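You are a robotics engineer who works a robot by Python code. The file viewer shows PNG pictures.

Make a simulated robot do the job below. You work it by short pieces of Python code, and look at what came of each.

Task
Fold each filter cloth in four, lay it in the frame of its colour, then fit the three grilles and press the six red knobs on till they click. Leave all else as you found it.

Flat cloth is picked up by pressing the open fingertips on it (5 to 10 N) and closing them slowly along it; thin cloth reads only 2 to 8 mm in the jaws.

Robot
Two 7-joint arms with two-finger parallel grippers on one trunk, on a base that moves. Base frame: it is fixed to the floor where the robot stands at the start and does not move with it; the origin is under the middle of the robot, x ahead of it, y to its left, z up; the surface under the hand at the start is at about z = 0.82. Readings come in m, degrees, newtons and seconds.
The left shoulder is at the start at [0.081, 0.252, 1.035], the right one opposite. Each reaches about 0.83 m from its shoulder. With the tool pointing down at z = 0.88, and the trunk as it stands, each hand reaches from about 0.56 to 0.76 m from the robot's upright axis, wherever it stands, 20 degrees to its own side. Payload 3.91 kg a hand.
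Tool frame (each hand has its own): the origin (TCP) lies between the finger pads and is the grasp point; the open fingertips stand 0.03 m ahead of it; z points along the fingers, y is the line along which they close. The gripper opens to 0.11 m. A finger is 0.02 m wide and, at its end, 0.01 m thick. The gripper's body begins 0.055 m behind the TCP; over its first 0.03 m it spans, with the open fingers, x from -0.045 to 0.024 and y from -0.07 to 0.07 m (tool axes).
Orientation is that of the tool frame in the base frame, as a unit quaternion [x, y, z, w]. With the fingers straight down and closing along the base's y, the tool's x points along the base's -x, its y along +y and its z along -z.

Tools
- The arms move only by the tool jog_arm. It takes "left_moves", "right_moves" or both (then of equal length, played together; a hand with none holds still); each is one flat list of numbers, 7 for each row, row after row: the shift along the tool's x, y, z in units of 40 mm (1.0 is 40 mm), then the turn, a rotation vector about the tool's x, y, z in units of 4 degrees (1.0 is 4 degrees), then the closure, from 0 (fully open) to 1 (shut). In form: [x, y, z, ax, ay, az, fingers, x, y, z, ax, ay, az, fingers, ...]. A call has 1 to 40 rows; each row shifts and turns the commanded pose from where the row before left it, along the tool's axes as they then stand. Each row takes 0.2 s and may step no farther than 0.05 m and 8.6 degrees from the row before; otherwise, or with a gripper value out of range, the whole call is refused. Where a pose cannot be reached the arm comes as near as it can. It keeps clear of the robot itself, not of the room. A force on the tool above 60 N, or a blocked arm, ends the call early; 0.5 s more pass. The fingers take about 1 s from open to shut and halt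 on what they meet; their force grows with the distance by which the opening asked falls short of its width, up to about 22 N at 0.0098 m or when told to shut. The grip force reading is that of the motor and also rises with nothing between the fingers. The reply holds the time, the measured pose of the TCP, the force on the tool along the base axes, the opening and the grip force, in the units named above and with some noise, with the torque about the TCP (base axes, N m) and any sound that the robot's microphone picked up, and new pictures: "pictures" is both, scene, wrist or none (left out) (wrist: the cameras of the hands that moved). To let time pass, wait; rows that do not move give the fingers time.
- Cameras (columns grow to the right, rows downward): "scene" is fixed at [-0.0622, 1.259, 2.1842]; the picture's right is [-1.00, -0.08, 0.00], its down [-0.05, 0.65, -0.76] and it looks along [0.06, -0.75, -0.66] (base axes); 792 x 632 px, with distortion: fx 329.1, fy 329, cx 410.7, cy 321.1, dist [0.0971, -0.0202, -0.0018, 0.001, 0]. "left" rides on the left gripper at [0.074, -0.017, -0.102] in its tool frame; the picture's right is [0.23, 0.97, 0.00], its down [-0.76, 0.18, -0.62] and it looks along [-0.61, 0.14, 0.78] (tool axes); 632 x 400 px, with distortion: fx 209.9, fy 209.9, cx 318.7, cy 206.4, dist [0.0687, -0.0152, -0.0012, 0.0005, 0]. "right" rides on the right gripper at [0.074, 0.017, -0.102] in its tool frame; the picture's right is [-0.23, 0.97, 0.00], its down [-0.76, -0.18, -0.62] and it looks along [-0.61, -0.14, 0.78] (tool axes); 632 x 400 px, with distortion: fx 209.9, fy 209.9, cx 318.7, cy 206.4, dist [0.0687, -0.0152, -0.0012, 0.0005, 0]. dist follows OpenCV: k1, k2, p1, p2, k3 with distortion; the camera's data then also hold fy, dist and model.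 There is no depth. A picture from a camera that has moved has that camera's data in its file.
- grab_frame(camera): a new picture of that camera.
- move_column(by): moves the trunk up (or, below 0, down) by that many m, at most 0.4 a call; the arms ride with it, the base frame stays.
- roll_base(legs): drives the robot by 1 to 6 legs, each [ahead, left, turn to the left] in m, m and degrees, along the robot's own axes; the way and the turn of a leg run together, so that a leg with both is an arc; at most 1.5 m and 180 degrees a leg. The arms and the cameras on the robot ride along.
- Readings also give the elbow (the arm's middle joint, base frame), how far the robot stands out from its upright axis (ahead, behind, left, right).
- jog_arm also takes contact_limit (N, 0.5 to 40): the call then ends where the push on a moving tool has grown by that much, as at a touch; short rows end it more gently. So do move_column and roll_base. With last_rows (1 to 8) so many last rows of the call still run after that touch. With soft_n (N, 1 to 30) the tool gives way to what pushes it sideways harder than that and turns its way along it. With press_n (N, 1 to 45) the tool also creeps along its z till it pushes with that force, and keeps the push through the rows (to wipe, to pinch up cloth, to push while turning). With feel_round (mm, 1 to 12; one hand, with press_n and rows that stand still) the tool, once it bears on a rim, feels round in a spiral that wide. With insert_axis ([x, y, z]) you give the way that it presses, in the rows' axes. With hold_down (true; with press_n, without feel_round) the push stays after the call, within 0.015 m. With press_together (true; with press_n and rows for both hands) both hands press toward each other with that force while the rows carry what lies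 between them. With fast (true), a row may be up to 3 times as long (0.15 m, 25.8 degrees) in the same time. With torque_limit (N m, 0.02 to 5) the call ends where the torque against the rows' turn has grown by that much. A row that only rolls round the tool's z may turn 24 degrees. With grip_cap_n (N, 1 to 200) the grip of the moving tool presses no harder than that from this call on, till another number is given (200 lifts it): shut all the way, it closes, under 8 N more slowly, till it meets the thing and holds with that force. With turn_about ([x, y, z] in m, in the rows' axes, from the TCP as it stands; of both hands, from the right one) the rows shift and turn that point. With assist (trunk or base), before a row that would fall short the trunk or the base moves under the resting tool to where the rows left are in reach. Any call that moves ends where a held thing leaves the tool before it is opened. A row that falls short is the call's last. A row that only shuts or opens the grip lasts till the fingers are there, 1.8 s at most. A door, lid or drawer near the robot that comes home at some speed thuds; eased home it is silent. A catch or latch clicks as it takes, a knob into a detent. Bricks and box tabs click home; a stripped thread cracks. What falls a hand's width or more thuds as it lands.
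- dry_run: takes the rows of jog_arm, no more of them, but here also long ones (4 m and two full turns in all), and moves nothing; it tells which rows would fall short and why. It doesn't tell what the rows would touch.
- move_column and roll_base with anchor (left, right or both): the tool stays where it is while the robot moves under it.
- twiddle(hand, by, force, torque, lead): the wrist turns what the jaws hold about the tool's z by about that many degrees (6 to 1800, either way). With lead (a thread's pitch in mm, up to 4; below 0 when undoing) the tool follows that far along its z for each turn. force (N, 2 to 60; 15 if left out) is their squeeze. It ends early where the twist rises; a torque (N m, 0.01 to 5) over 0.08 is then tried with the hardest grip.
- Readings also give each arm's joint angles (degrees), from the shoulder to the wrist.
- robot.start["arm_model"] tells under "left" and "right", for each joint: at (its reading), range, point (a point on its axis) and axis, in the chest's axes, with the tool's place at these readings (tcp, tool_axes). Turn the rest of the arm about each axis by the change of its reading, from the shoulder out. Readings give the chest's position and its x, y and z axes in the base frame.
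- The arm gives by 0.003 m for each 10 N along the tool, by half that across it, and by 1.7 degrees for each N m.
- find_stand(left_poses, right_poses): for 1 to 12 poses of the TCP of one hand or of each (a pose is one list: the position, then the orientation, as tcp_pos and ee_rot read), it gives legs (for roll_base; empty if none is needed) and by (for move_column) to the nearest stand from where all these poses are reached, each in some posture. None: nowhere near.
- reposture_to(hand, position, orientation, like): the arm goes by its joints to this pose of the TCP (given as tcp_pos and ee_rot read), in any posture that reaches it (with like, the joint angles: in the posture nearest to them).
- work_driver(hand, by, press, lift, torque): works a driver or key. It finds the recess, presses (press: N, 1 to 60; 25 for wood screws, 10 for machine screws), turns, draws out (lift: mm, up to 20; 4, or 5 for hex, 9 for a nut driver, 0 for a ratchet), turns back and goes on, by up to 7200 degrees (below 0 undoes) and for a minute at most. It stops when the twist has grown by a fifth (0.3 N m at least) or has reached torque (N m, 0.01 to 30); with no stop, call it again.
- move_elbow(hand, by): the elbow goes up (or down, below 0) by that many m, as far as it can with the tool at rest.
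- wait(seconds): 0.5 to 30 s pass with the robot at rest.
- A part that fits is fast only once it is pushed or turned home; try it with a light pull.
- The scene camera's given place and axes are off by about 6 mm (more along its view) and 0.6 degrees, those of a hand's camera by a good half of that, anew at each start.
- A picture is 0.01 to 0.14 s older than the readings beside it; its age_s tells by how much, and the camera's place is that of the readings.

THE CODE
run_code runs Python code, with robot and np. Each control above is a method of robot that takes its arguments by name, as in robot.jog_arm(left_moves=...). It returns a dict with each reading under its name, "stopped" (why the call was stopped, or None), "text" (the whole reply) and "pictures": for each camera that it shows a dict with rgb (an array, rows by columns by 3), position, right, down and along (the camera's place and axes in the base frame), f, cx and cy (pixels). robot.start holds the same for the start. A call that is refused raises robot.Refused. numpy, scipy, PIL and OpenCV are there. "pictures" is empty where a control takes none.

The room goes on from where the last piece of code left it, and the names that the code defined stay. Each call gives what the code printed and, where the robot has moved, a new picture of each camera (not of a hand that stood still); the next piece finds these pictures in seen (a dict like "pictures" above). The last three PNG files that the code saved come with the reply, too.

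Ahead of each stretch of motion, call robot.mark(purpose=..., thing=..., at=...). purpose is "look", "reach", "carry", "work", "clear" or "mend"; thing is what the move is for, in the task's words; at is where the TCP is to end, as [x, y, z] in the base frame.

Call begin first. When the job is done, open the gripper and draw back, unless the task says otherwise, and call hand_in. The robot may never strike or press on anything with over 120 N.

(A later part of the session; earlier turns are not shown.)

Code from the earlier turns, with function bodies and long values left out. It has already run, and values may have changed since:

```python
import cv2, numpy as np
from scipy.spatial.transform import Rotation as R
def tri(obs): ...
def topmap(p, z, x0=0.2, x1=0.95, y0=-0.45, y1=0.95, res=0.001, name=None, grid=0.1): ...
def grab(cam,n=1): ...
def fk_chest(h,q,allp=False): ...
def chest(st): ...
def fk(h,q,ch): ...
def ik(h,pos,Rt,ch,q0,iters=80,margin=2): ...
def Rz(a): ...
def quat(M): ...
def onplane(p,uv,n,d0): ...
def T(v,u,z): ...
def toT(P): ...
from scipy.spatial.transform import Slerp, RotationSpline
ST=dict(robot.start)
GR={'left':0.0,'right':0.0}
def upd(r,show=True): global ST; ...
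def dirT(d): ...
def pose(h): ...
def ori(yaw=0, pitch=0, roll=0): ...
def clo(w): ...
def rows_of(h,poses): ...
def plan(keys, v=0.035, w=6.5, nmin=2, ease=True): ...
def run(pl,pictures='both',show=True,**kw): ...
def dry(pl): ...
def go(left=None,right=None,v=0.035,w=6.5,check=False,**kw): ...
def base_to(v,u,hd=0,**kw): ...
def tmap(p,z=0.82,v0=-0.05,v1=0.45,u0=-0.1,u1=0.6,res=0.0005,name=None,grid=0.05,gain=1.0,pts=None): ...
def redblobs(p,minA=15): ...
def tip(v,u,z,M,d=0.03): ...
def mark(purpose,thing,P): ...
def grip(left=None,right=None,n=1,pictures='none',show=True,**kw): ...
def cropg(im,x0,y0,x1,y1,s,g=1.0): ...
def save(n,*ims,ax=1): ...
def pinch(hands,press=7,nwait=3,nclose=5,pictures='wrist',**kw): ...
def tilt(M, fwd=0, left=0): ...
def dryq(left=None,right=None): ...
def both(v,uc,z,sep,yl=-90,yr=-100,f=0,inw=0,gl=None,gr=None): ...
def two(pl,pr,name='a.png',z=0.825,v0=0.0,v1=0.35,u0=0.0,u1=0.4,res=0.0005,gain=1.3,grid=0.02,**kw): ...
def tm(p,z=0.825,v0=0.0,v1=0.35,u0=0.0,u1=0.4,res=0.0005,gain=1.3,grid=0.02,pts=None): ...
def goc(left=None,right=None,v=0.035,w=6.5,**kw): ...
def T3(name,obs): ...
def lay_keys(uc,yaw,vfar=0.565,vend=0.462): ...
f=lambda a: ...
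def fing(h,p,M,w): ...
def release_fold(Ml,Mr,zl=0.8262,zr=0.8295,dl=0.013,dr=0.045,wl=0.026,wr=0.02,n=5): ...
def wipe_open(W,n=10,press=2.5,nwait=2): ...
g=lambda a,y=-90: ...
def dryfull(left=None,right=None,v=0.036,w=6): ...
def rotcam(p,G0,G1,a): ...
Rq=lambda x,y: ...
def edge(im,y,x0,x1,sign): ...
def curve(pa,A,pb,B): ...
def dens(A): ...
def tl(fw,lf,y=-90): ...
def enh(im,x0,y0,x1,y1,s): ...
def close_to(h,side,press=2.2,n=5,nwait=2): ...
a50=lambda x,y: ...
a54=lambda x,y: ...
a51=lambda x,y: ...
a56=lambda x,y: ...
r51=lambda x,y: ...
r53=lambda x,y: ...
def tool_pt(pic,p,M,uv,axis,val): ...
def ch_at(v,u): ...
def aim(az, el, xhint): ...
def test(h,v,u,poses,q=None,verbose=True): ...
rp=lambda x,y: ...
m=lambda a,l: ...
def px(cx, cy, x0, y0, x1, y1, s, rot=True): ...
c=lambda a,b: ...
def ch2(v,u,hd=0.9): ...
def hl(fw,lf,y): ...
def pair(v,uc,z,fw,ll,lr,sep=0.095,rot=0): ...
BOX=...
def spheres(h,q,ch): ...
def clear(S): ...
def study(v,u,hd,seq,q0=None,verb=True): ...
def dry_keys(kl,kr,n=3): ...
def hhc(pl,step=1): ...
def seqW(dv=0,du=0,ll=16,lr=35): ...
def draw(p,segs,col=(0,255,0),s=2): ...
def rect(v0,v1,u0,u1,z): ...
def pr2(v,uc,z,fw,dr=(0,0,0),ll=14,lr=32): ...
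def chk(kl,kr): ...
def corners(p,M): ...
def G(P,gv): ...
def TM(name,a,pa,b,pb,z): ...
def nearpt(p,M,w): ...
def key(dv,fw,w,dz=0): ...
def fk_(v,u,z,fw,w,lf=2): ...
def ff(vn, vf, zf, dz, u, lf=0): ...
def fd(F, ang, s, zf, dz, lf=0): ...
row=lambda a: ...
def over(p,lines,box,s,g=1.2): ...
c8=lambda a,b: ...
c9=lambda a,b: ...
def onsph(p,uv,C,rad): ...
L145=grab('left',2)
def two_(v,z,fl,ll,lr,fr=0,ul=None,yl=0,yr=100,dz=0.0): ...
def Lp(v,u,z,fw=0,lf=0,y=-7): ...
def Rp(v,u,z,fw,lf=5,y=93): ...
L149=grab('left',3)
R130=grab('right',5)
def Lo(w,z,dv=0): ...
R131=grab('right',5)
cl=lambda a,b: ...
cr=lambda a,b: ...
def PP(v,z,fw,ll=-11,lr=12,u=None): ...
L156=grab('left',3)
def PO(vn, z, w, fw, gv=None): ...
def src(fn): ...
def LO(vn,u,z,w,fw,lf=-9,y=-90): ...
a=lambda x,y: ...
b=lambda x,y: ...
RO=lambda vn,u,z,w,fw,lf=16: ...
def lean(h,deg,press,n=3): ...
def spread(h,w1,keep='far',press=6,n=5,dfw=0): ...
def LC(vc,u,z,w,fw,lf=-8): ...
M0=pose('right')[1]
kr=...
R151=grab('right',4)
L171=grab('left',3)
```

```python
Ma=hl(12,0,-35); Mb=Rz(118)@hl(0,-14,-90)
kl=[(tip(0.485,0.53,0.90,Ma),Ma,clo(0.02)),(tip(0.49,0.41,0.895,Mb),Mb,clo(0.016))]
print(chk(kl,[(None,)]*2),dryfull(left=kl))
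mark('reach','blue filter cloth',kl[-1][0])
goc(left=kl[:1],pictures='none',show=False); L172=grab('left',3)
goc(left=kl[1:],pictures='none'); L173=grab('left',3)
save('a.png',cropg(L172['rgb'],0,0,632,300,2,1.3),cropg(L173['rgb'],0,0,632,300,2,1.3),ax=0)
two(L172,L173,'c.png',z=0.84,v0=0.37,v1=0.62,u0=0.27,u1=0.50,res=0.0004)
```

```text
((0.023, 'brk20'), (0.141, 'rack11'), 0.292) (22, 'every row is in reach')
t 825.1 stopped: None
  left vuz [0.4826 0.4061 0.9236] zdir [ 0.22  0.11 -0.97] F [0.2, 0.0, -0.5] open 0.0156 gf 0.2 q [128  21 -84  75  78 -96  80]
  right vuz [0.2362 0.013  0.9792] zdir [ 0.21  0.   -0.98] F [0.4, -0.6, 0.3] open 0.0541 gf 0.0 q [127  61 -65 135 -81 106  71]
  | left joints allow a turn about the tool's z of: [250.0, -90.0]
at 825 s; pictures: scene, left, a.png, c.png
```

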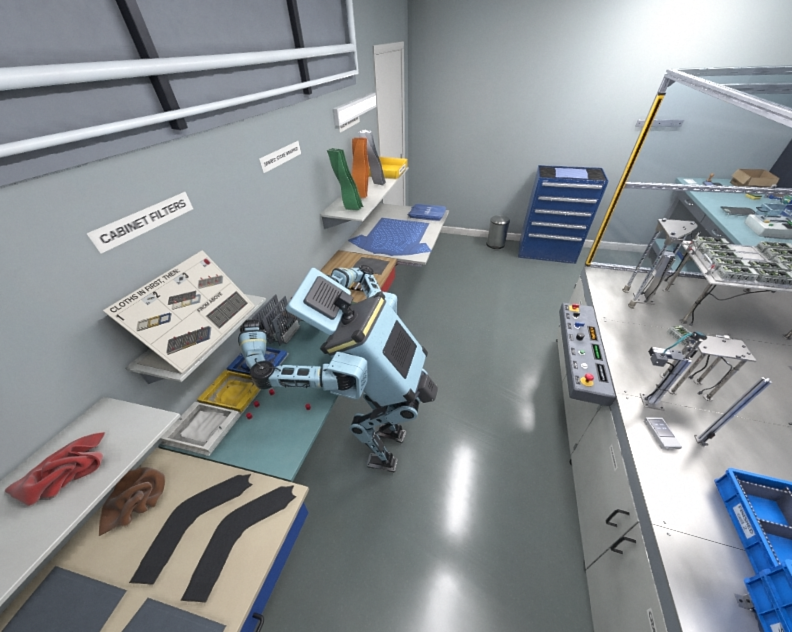

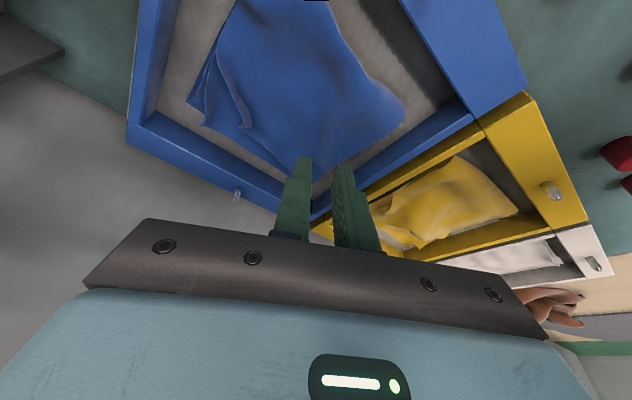

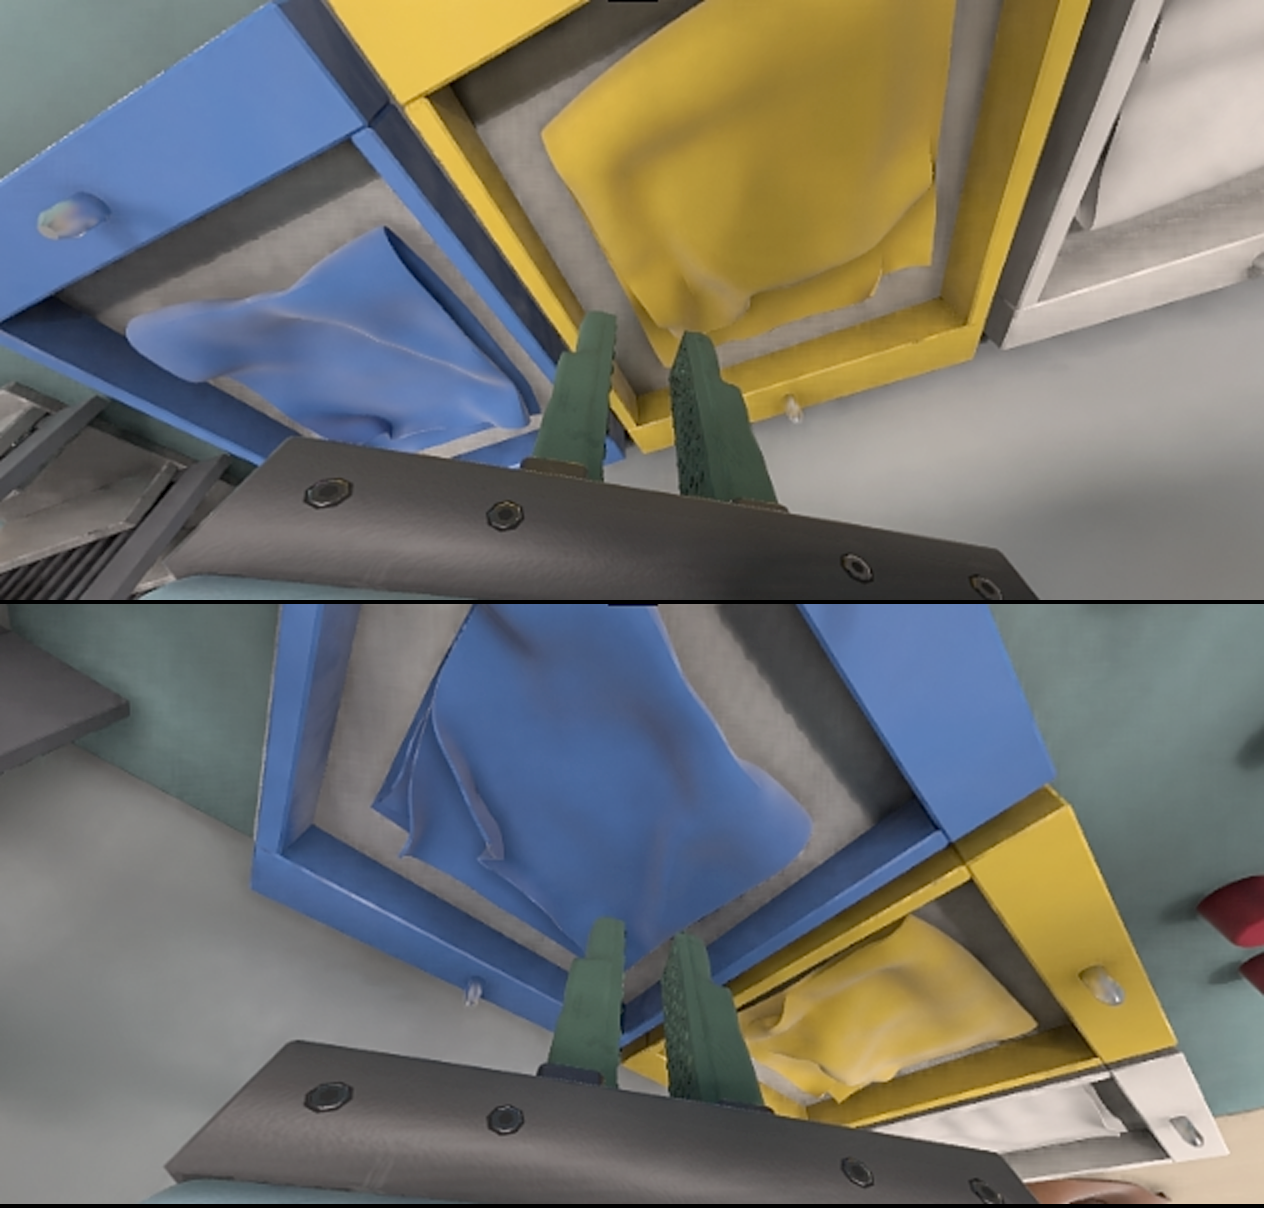

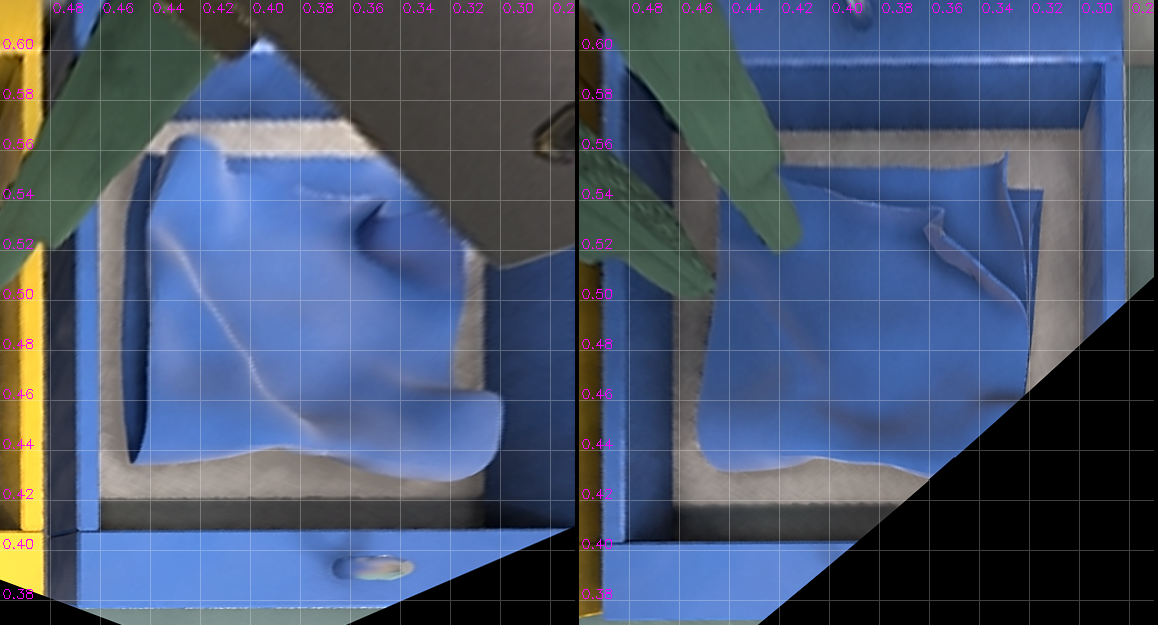

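```python
TM('corner',L172,(0.5395,0.347),L173,(0.5365,0.355),0.84)
save('a.png',cropg(L173['rgb'],170,30,300,170,8,1.7))
save('b.png',cropg(L172['rgb'],120,170,260,240,8,1.7))
```

```text
corner [0.5332 0.3548 0.8458] [[np.float64(-0.4), np.float64(-0.8)], [np.float64(-0.6), np.float64(1.1)]]
at 825 s; pictures: a.png, b.png
```

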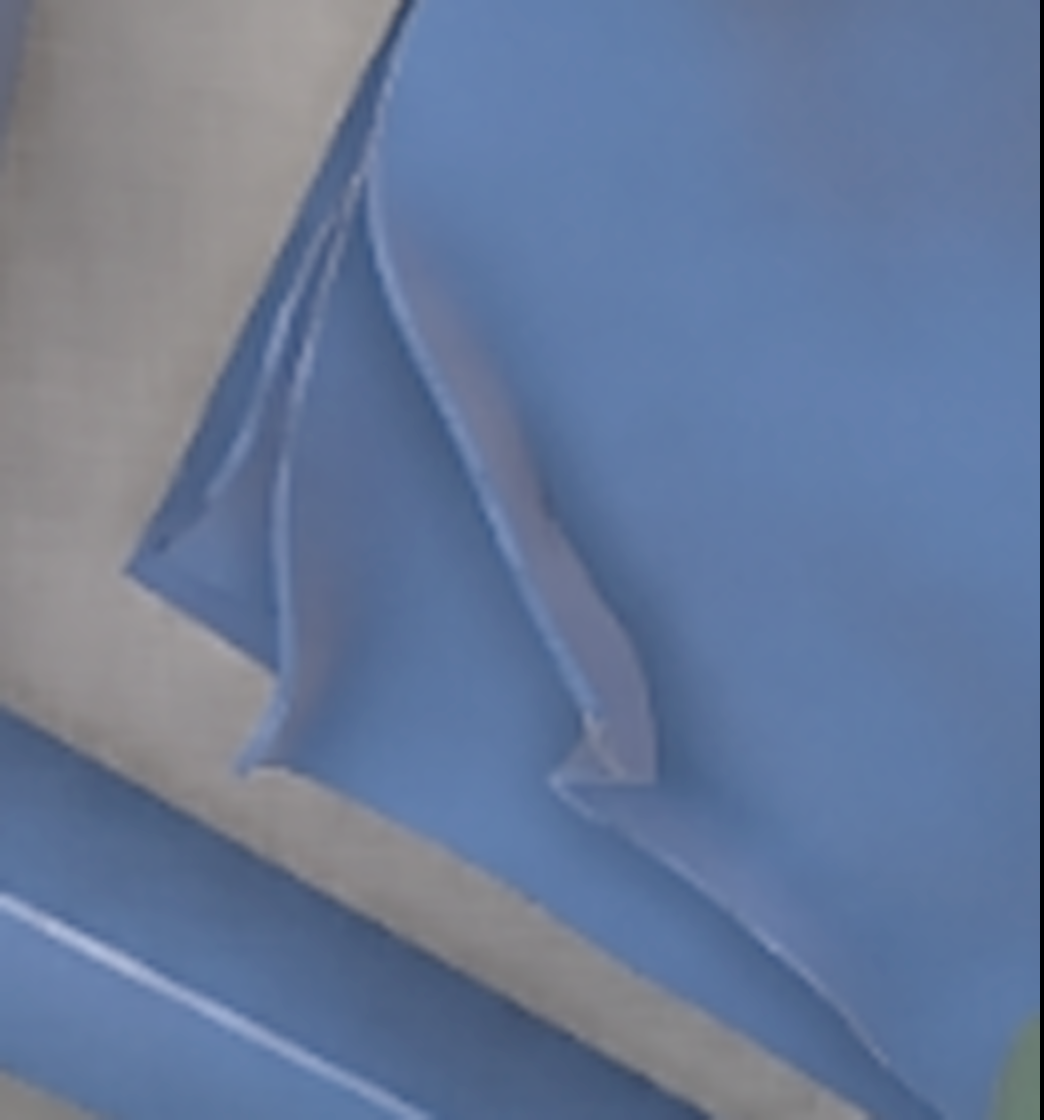

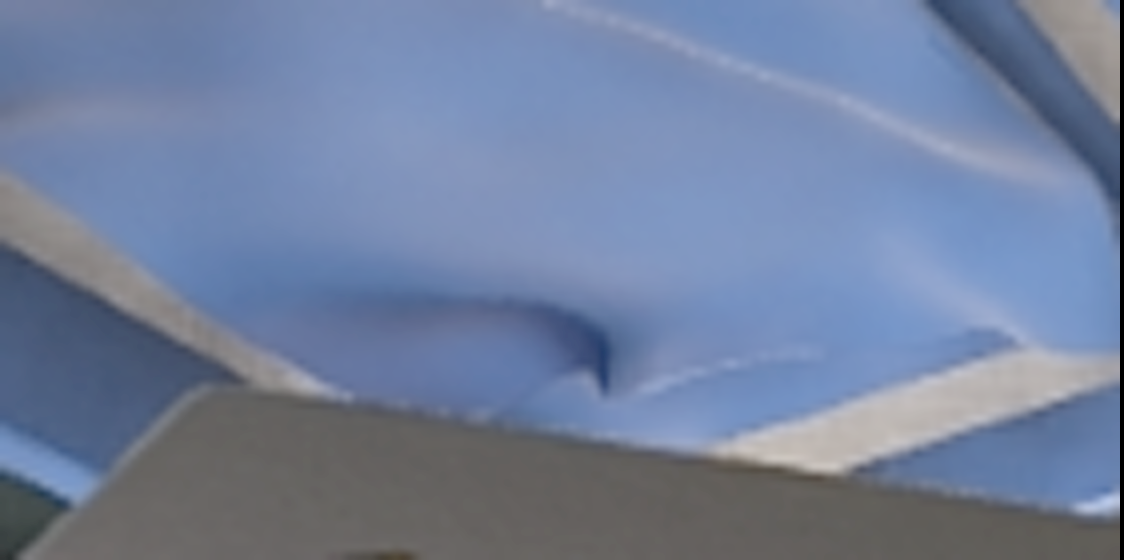

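```python
dd=np.array([-np.cos(np.radians(133)),-np.sin(np.radians(133))])
Mv=np.array([0.529,0.354]); s0=0.036; Fp=Mv-dd*s0
kl=[fd(Fp,133,s0,0.868,0.0022,-8),fd(Fp,133,s0,0.8435,0.0022,-8)]
ke=fd(Fp,133,0.06,0.837,0.0005,-8)
print(Fp,chk(kl+[ke],[(None,)]*3),dryfull(left=kl+[ke]),corners(*ke[:2])[:,0].max())
mark('work','blue filter cloth',ke[0])
goc(left=kl,v=[0.02,0.008],pictures='none')
def netx(h='left'):
    p,M=pose(h); F=M.T@np.array(ST[h+'_force']); t=M.T@np.array(ST[h+'_ft_torque']); return F.round(2),round(t[0]+0.03*F[1],3)
print(netx())
L174=grab('left',3)
save('a.png',cropg(L174['rgb'],190,60,420,250,5,1.7))
save('c.png',tm(L174,z=0.84,v0=0.42,v1=0.60,u0=0.29,u1=0.47,res=0.0003))
```

```text
[0.5044 0.3803] ((-0.021, 'brk20'), (0.141, 'rack11'), 0.275) (6, 'every row is in reach') 0.5892507308554136
t 827.0 stopped: None
  left vuz [0.5129 0.3659 0.8741] zdir [ 0.14  0.05 -0.99] F [0.0, 0.2, -0.5] open 0.0269 gf 0.1 q [123  11 -82  57  77 -92  88]
  right vuz [0.2361 0.013  0.9792] zdir [ 0.21  0.   -0.98] F [0.2, -0.3, 0.2] open 0.0541 gf 0.0 q [127  61 -65 135 -81 106  71]
  | left joints allow a turn about the tool's z of: [260.0, -80.0]
(array([-0.04,  0.2 ,  0.5 ]), np.float64(0.067))
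at 827 s; pictures: scene, left, a.png, c.png
```

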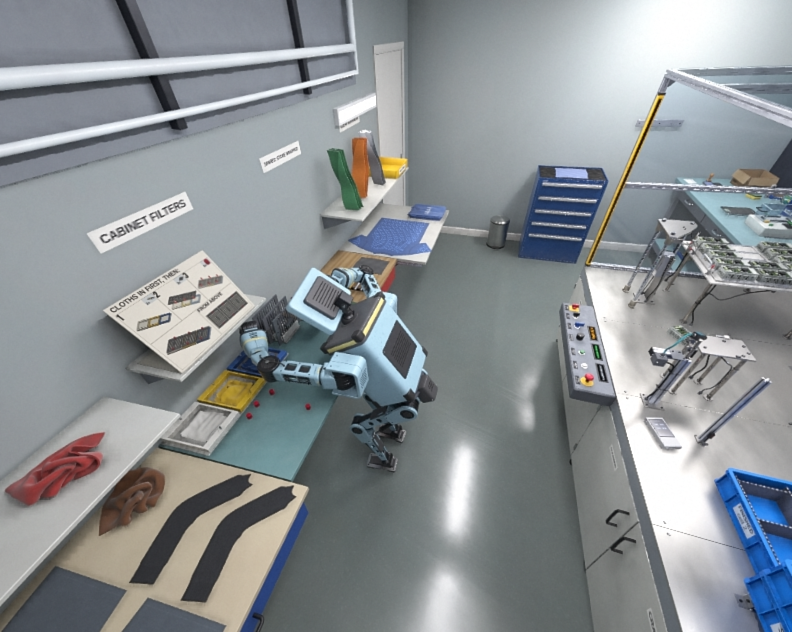

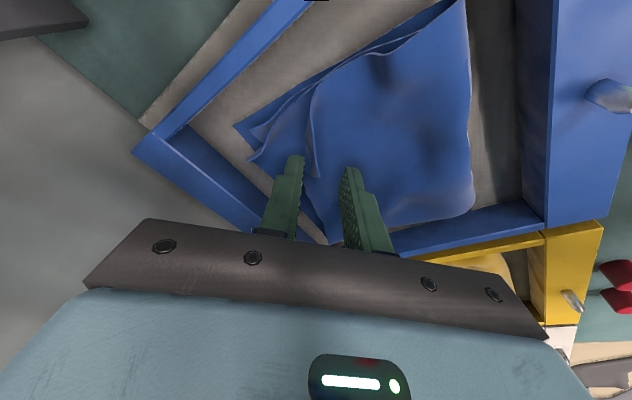

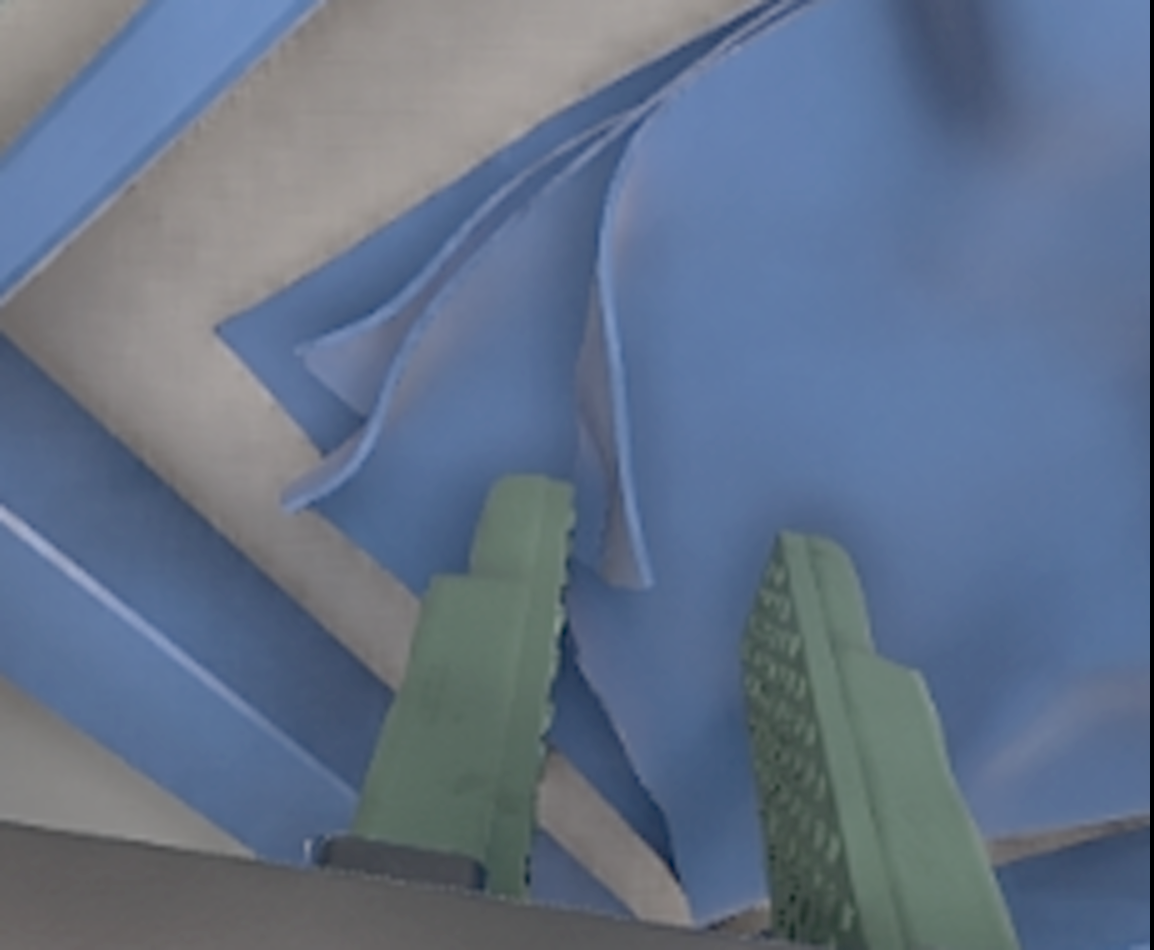

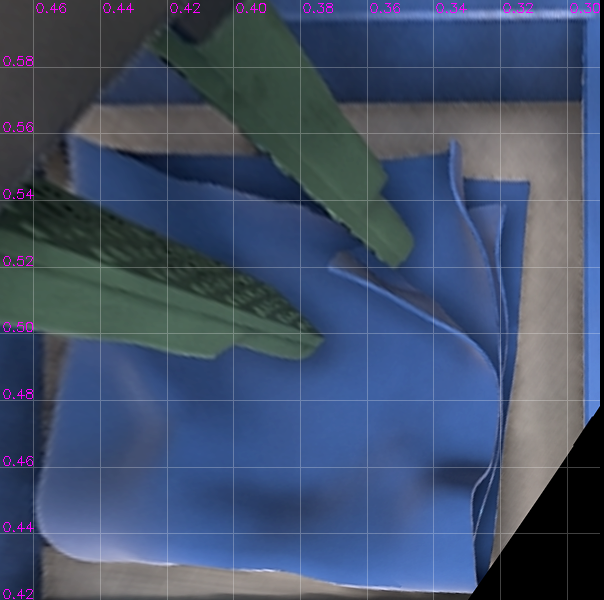

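```python
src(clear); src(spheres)
ch=chest(ST); S,el,wr=spheres('left',ST['left_joint angles'],ch); print(clear(S),el,wr)
for i,(c_,r_) in enumerate(S): print(i,np.round(c_,3),r_)
```

```text
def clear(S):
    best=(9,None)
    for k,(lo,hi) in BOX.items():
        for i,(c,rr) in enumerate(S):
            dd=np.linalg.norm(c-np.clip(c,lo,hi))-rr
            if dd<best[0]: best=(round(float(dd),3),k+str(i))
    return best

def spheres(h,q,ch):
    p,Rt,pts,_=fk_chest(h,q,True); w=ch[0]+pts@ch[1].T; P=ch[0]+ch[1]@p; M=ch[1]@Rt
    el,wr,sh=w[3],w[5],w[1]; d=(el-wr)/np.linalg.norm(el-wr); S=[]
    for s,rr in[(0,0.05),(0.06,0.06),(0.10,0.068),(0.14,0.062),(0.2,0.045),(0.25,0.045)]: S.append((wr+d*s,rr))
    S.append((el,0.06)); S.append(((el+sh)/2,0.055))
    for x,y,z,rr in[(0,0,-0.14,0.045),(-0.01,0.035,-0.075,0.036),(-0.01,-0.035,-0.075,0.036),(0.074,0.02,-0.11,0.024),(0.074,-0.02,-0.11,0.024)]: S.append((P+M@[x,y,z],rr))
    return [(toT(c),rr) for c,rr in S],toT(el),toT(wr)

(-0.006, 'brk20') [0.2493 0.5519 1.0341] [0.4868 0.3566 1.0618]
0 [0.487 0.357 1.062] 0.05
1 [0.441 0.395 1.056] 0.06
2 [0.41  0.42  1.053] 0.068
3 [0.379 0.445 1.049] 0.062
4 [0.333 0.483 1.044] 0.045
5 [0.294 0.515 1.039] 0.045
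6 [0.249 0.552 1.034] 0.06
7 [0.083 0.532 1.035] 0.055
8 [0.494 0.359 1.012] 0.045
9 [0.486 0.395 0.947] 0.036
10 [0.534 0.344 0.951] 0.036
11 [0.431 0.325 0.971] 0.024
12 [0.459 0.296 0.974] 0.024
at 827 s; pictures: none, as the robot has not moved
```

```python
print(BOX)
def clear(S):
    best=(9,None)
    for k,(lo,hi) in BOX.items():
        for i,(c,rr) in enumerate(S):
            dd=np.linalg.norm(c-np.clip(c,lo,hi))
            if k.startswith('brk') and hi[1]<0.85:
                dl=-0.522*(c[0]-0.437)-0.853*(c[2]-1.21); du=abs(c[1]-np.clip(c[1],lo[1],hi[1]))
                if dl>0: dd=max(dd,np.hypot(dl,du))
            dd-=rr
            if dd<best[0]: best=(round(float(dd),3),k+':'+str(i))
    return best
def gate(kl,lim=0.008):
    a,b,hh=chk(kl,[(None,)]*len(kl)); print('clear',a,hh)
    if a[0]<lim or hh<lim: raise RuntimeError('too close')
dd=np.array([-np.cos(np.radians(128)),-np.sin(np.radians(128))])
Mv=np.array([0.511,0.377]); s0=0.022; Fp=Mv-dd*s0
kl=[fd((0.5044,0.3803),133,0.036,0.872,0.0022,-8),fd(Fp,128,s0,0.870,0.003,-8),fd(Fp,128,s0,0.8385,0.003,-8)]
ke=fd(Fp,128,0.075,0.837,0.002,-8)
gate(kl+[ke]); print(Fp,Fp+dd*0.075,dryfull(left=kl+[ke]))
goc(left=kl,v=[0.014,0.012,0.012],pictures='none')
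print(netx())
L175=grab('left',3)
save('a.png',cropg(L175['rgb'],190,60,420,250,5,1.7))
save('c.png',tm(L175,z=0.84,v0=0.42,v1=0.60,u0=0.29,u1=0.47,res=0.0003))
```

```text
{'shelf': ([0.388, 0.29, 1.205], [0.62, 0.815, 1.45]), 'lshelf': ([0.315, 0.908, 1.165], [0.62, 1.6, 1.19]), 'wall': ([0.617, -1, 0], [1, 2, 2]), 'bench': ([0, -1, 0], [0.62, 2, 0.824]), 'rack': ([0.43, 0.0, 0.82], [0.6, 0.245, 1.02]), 'brk': ([0.53, 0.775, 1.13], [0.62, 0.795, 1.2]), 'brk2': ([0.5, 0.32, 1.1], [0.62, 0.34, 1.2]), 'lbrk': ([0.45, 0.93, 1.03], [0.62, 0.99, 1.15])}
clear (0.026, 'rack:12') 0.279
[0.4975 0.3943] [0.5436 0.3352] (6, 'every row is in reach')
t 829.2 stopped: None
  left vuz [0.4981 0.3864 0.8699] zdir [ 0.2  -0.02 -0.98] F [0.4, 0.0, -0.6] open 0.0133 gf 0.0 q [121  20 -82  70  77 -88  88]
  right vuz [0.2361 0.013  0.9793] zdir [ 0.21  0.   -0.98] F [0.0, -0.3, -0.1] open 0.0541 gf 0.1 q [127  61 -64 135 -80 106  71]
  | left joints allow a turn about the tool's z of: [260.0, -100.0]
(array([-0.26, -0.1 ,  0.66]), np.float64(0.027))
at 829 s; pictures: scene, left, a.png, c.png
```

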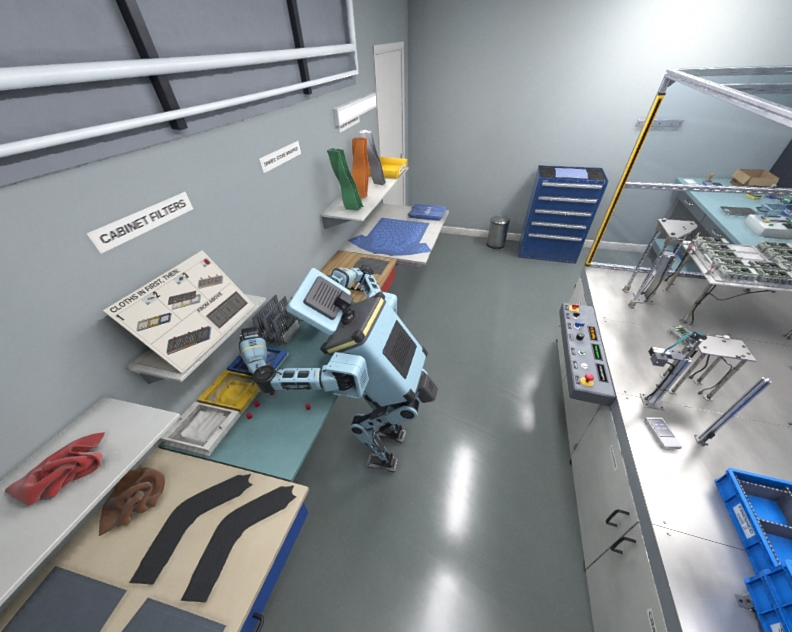

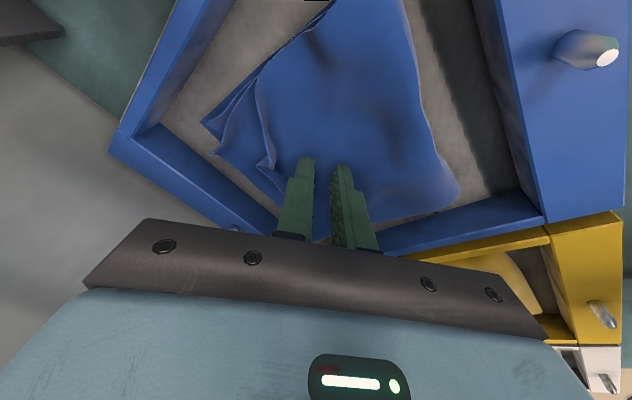

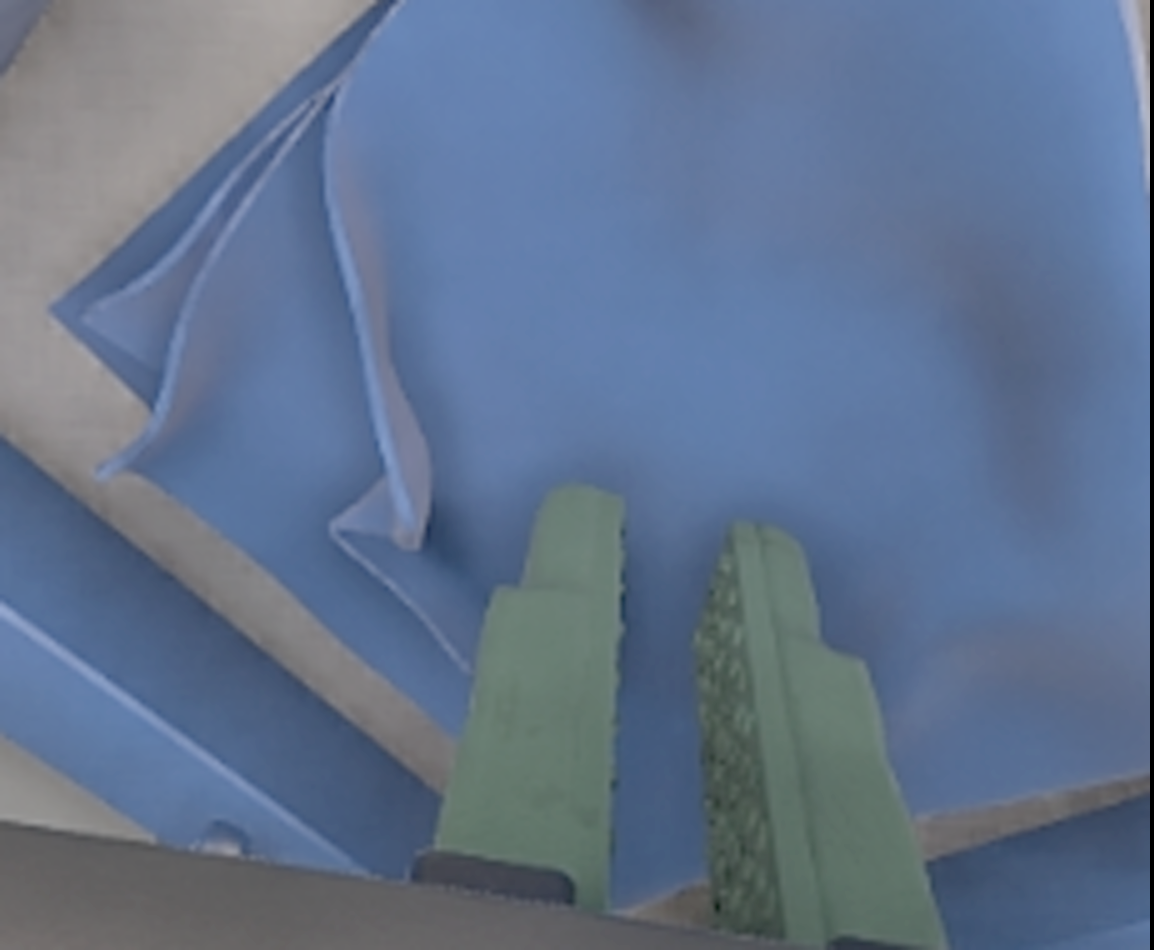

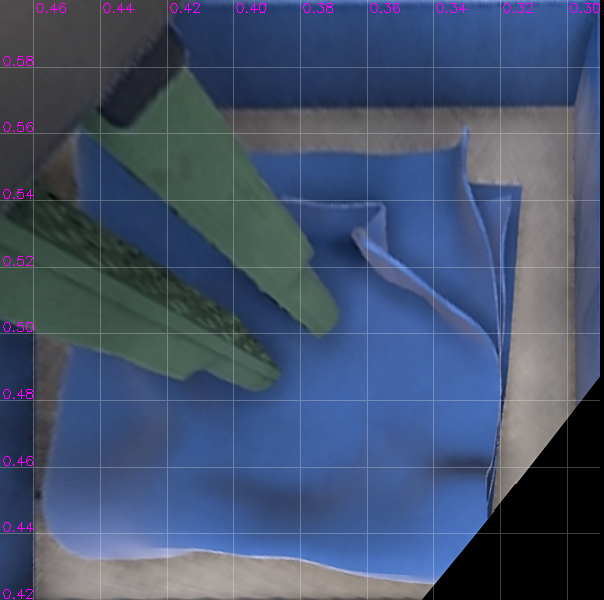

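```python
lean('left',0,5,2)
z0=fing('left',*pose('left'),ST['left_opening']); zp=(z0[4][2]+z0[5][2]+z0[6][2]+z0[7][2])/4; print(zp)
kl=[fd(Fp,128,0.040,zp,0.004,-8),fd(Fp,128,0.055,zp,0.003,-8),fd(Fp,128,0.070,zp,0.0012,-8)]
mark('work','blue filter cloth',kl[-1][0])
goc(left=kl,v=0.0025,w=2,press_n=5,pictures='none')
print(netx())
L176=grab('left',3)
save('a.png',cropg(L176['rgb'],170,60,420,250,5,1.7))
save('c.png',tm(L176,z=0.84,v0=0.42,v1=0.60,u0=0.29,u1=0.47,res=0.0003))
```

```text
F [-0.43  0.63  5.4 ] tq [ 0.063  0.043 -0.01 ] net 0.03 fw 11.31 [0.4986 0.3862 0.8671]
0.83611147462177
t 833.4 stopped: None
  left vuz [0.5167 0.3646 0.8658] zdir [ 0.12  0.07 -0.99] F [-0.3, 0.6, 5.4] open 0.0598 gf 0.1 q [122   9 -83  53  77 -92  81]
  right vuz [0.2356 0.0129 0.9794] zdir [ 0.21  0.   -0.98] F [0.6, -0.2, 0.0] open 0.0541 gf 0.0 q [127  61 -64 135 -80 106  71]
  | left joints allow a turn about the tool's z of: [250.0, -90.0]
(array([-0.75,  0.57, -5.36]), np.float64(-0.002))
at 833 s; pictures: scene, left, a.png, c.png
```

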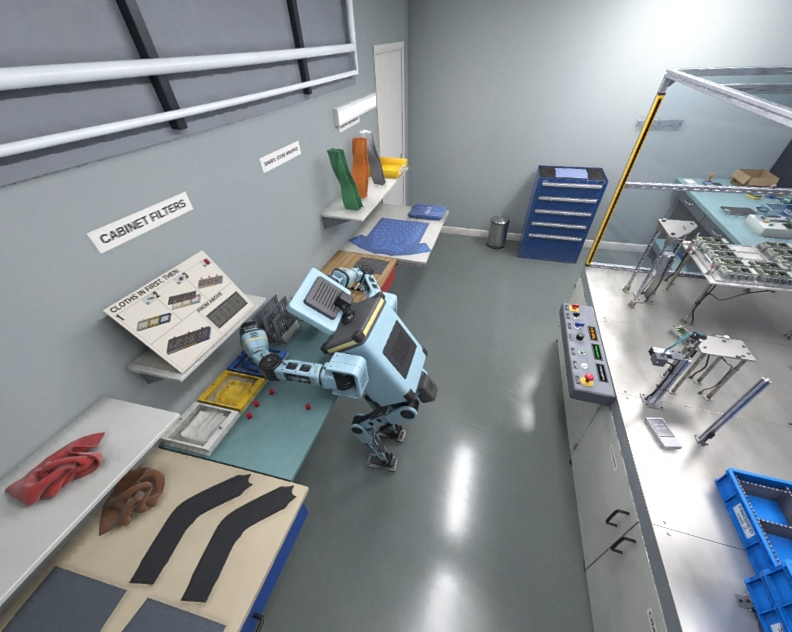

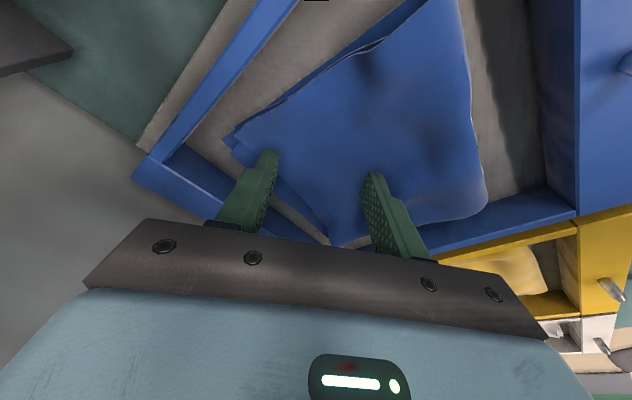

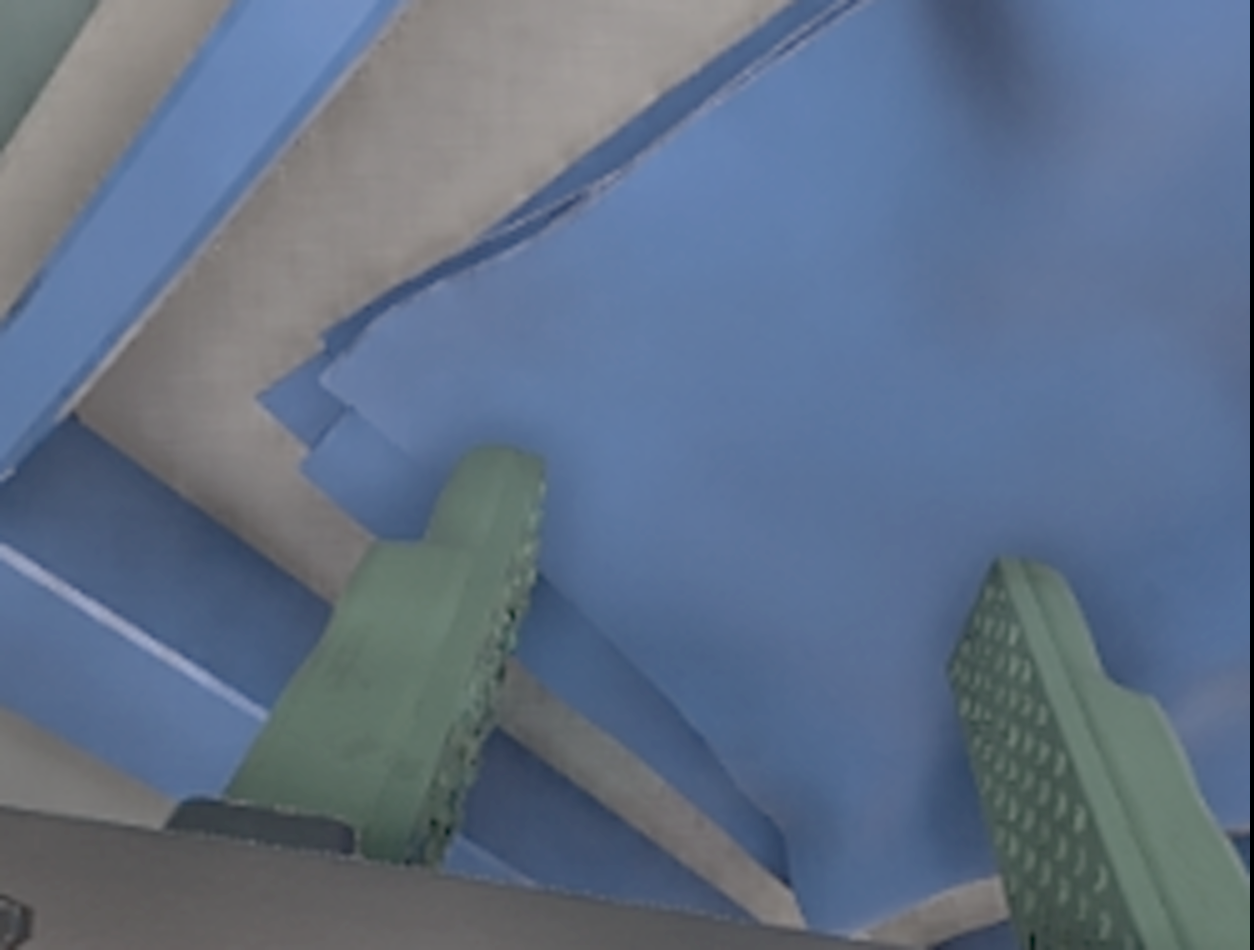

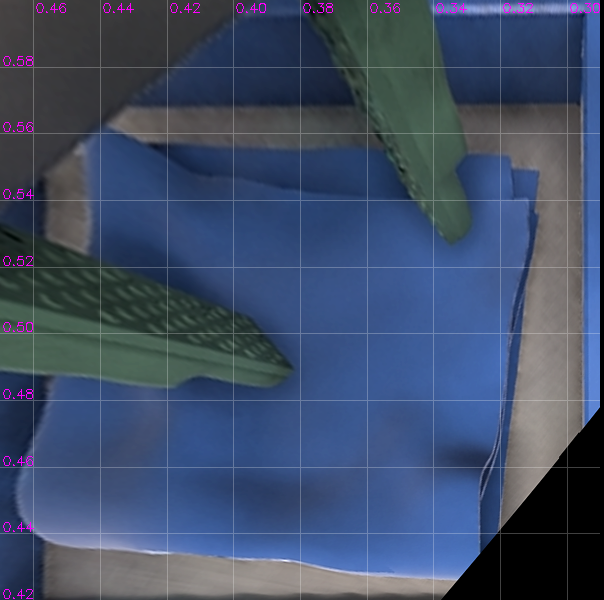

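```python
def slerp(A,B,t): return Slerp([0,1],R.from_matrix([A,B]))([t]).as_matrix()[0]
def show_ik(h,ks,ch=None,q=None):
    ch=ch or chest(ST); q=ST[h+'_joint angles'] if q is None else q
    for k in ks:
        q,e=ik(h,k[0],k[1],ch,q,iters=200); S,el,wr=spheres(h,q,ch); print(q.round().astype(int),round(e,4),'el',el.round(2),'wr',wr.round(2),clear(S))
    return q
MG=aim(-22,0,(0,1,0)); M0=pose('left')[1]
print(np.degrees(R.from_matrix(M0.T@MG).magnitude()))
Ma=hl(25,-5,-15); Mb=aim(-22,35,(-0.35,1,0)); 
kl=[(tip(0.517,0.367,0.882,M0),M0,GR['left']),(tip(0.43,0.35,0.925,Ma),Ma,clo(0.05)),(tip(0.36,0.25,0.94,Mb),Mb,clo(0.04)),(tip(0.375,0.168,0.928,MG),MG,clo(0.035))]
show_ik('left',kl); print(chk(kl,[(None,)]*4),dryfull(left=kl))
print([ (j['range']) for j in robot.start['arm_model']['left']['joints']] if 'joints' in robot.start['arm_model']['left'] else robot.start['arm_model']['left'])
```

```text
153.67312099511653
[126   9 -82  53  79 -96  81] 0.0 el [0.25 0.54 1.06] wr [0.49 0.35 1.1 ] (0.017, 'brk2:0')
[129  28 -81 101  74 -88  55] 0.0 el [0.22 0.65 1.07] wr [0.34 0.37 1.12] (0.046, 'shelf:0')
[135  24 -95 127  43 -78  26] 0.0 el [0.23 0.62 1.1 ] wr [0.19 0.32 1.07] (0.097, 'rack:9')
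[ 132    4 -117  118   -5  -91   27] 0.0 el [0.25 0.51 1.07] wr [0.17 0.25 0.93] (0.033, 'bench:10')
((0.017, 'brk2:0'), (0.142, 'rack:11'), 0.115) (32, 'every row is in reach')
{'at': [164.15, 46.19, -80.4, 107.02, 131.81, -115.71, 73.04], 'range': [[-66.0, 170.0], [-23.0, 147.0], [-147.0, 147.0], [2.0, 144.0], [-164.0, 164.0], [-115.0, 115.0], [-172.0, 172.0]], 'point': [[0.02, 0.182, 0.0], [0.02, 0.252, 0.0], [0.0389, 0.3241, 0.0665], [0.084, 0.4717, 0.2435], [0.0874, 0.4015, 0.3185], [0.0826, 0.221, 0.4236], [0.1131, 0.2212, 0.3778]], 'axis': [[0.0, -1.0, 0.0], [-0.962, 0.0, 0.2732], [-0.1891, -0.7217, -0.6659], [0.9814, -0.1155, -0.1536], [0.0229, 0.8639, -0.5032], [-0.7964, -0.2885, -0.5315], [-0.5544, -0.0027, 0.8322]], 'slides': [False, False, False, False, False, False, False], 'tcp': [0.188, 0.2215, 0.2655], 'tool_axes': [[-0.8322, 0.0034, -0.5544], [0.0013, 1.0, 0.0042], [0.5544, 0.0027, -0.8322]]}
at 833 s; pictures: scene
```

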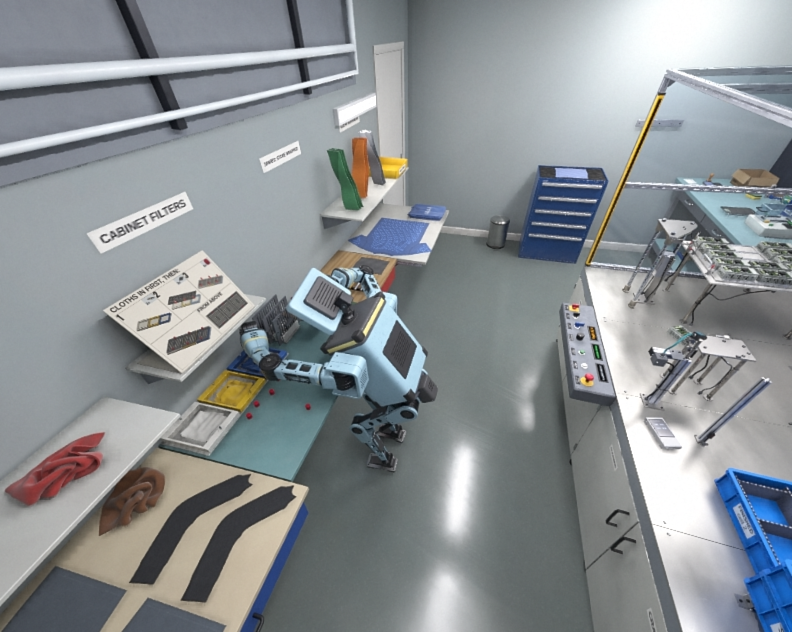

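```python
M1=tilt(M0,9,0)
kl=[(tip(0.515,0.367,0.880,M1),M1,GR['left']),(tip(0.43,0.35,0.925,Ma),Ma,clo(0.05)),(tip(0.36,0.25,0.94,Mb),Mb,clo(0.04)),(tip(0.375,0.168,0.928,MG),MG,clo(0.035))]
gate(kl)
mark('clear','blue filter cloth',kl[0][0])
goc(left=kl[:1],v=0.018,pictures='none',show=False); L177=grab('left',3)
mark('reach','grille',kl[-1][0])
goc(left=kl[1:3],w=7.5,pictures='none',show=False); L178=grab('left',4)
goc(left=kl[3:],w=7.5,pictures='none'); L179=grab('left',4)
save('c.png',tm(L177,z=0.84,v0=0.37,v1=0.62,u0=0.27,u1=0.50,res=0.0004))
save('a.png',cropg(L178['rgb'],0,0,632,300,2,1.4)); save('b.png',cropg(L179['rgb'],0,0,632,300,2,1.4))
```

```text
clear (0.027, 'rack:12') 0.115
t 841.2 stopped: None
  left vuz [0.3476 0.1797 0.9278] zdir [ 0.93 -0.38 -0.  ] F [0.3, -0.2, -1.0] open 0.0347 gf 0.1 q [ 133    4 -118  118   -4  -91   28]
  right vuz [0.2361 0.0129 0.9791] zdir [ 0.21  0.   -0.98] F [0.3, 0.0, -0.3] open 0.0541 gf 0.0 q [127  61 -65 135 -80 106  71]
  | left joints allow a turn about the tool's z of: [60.0, -240.0]
at 841 s; pictures: scene, left, c.png, a.png, b.png
```

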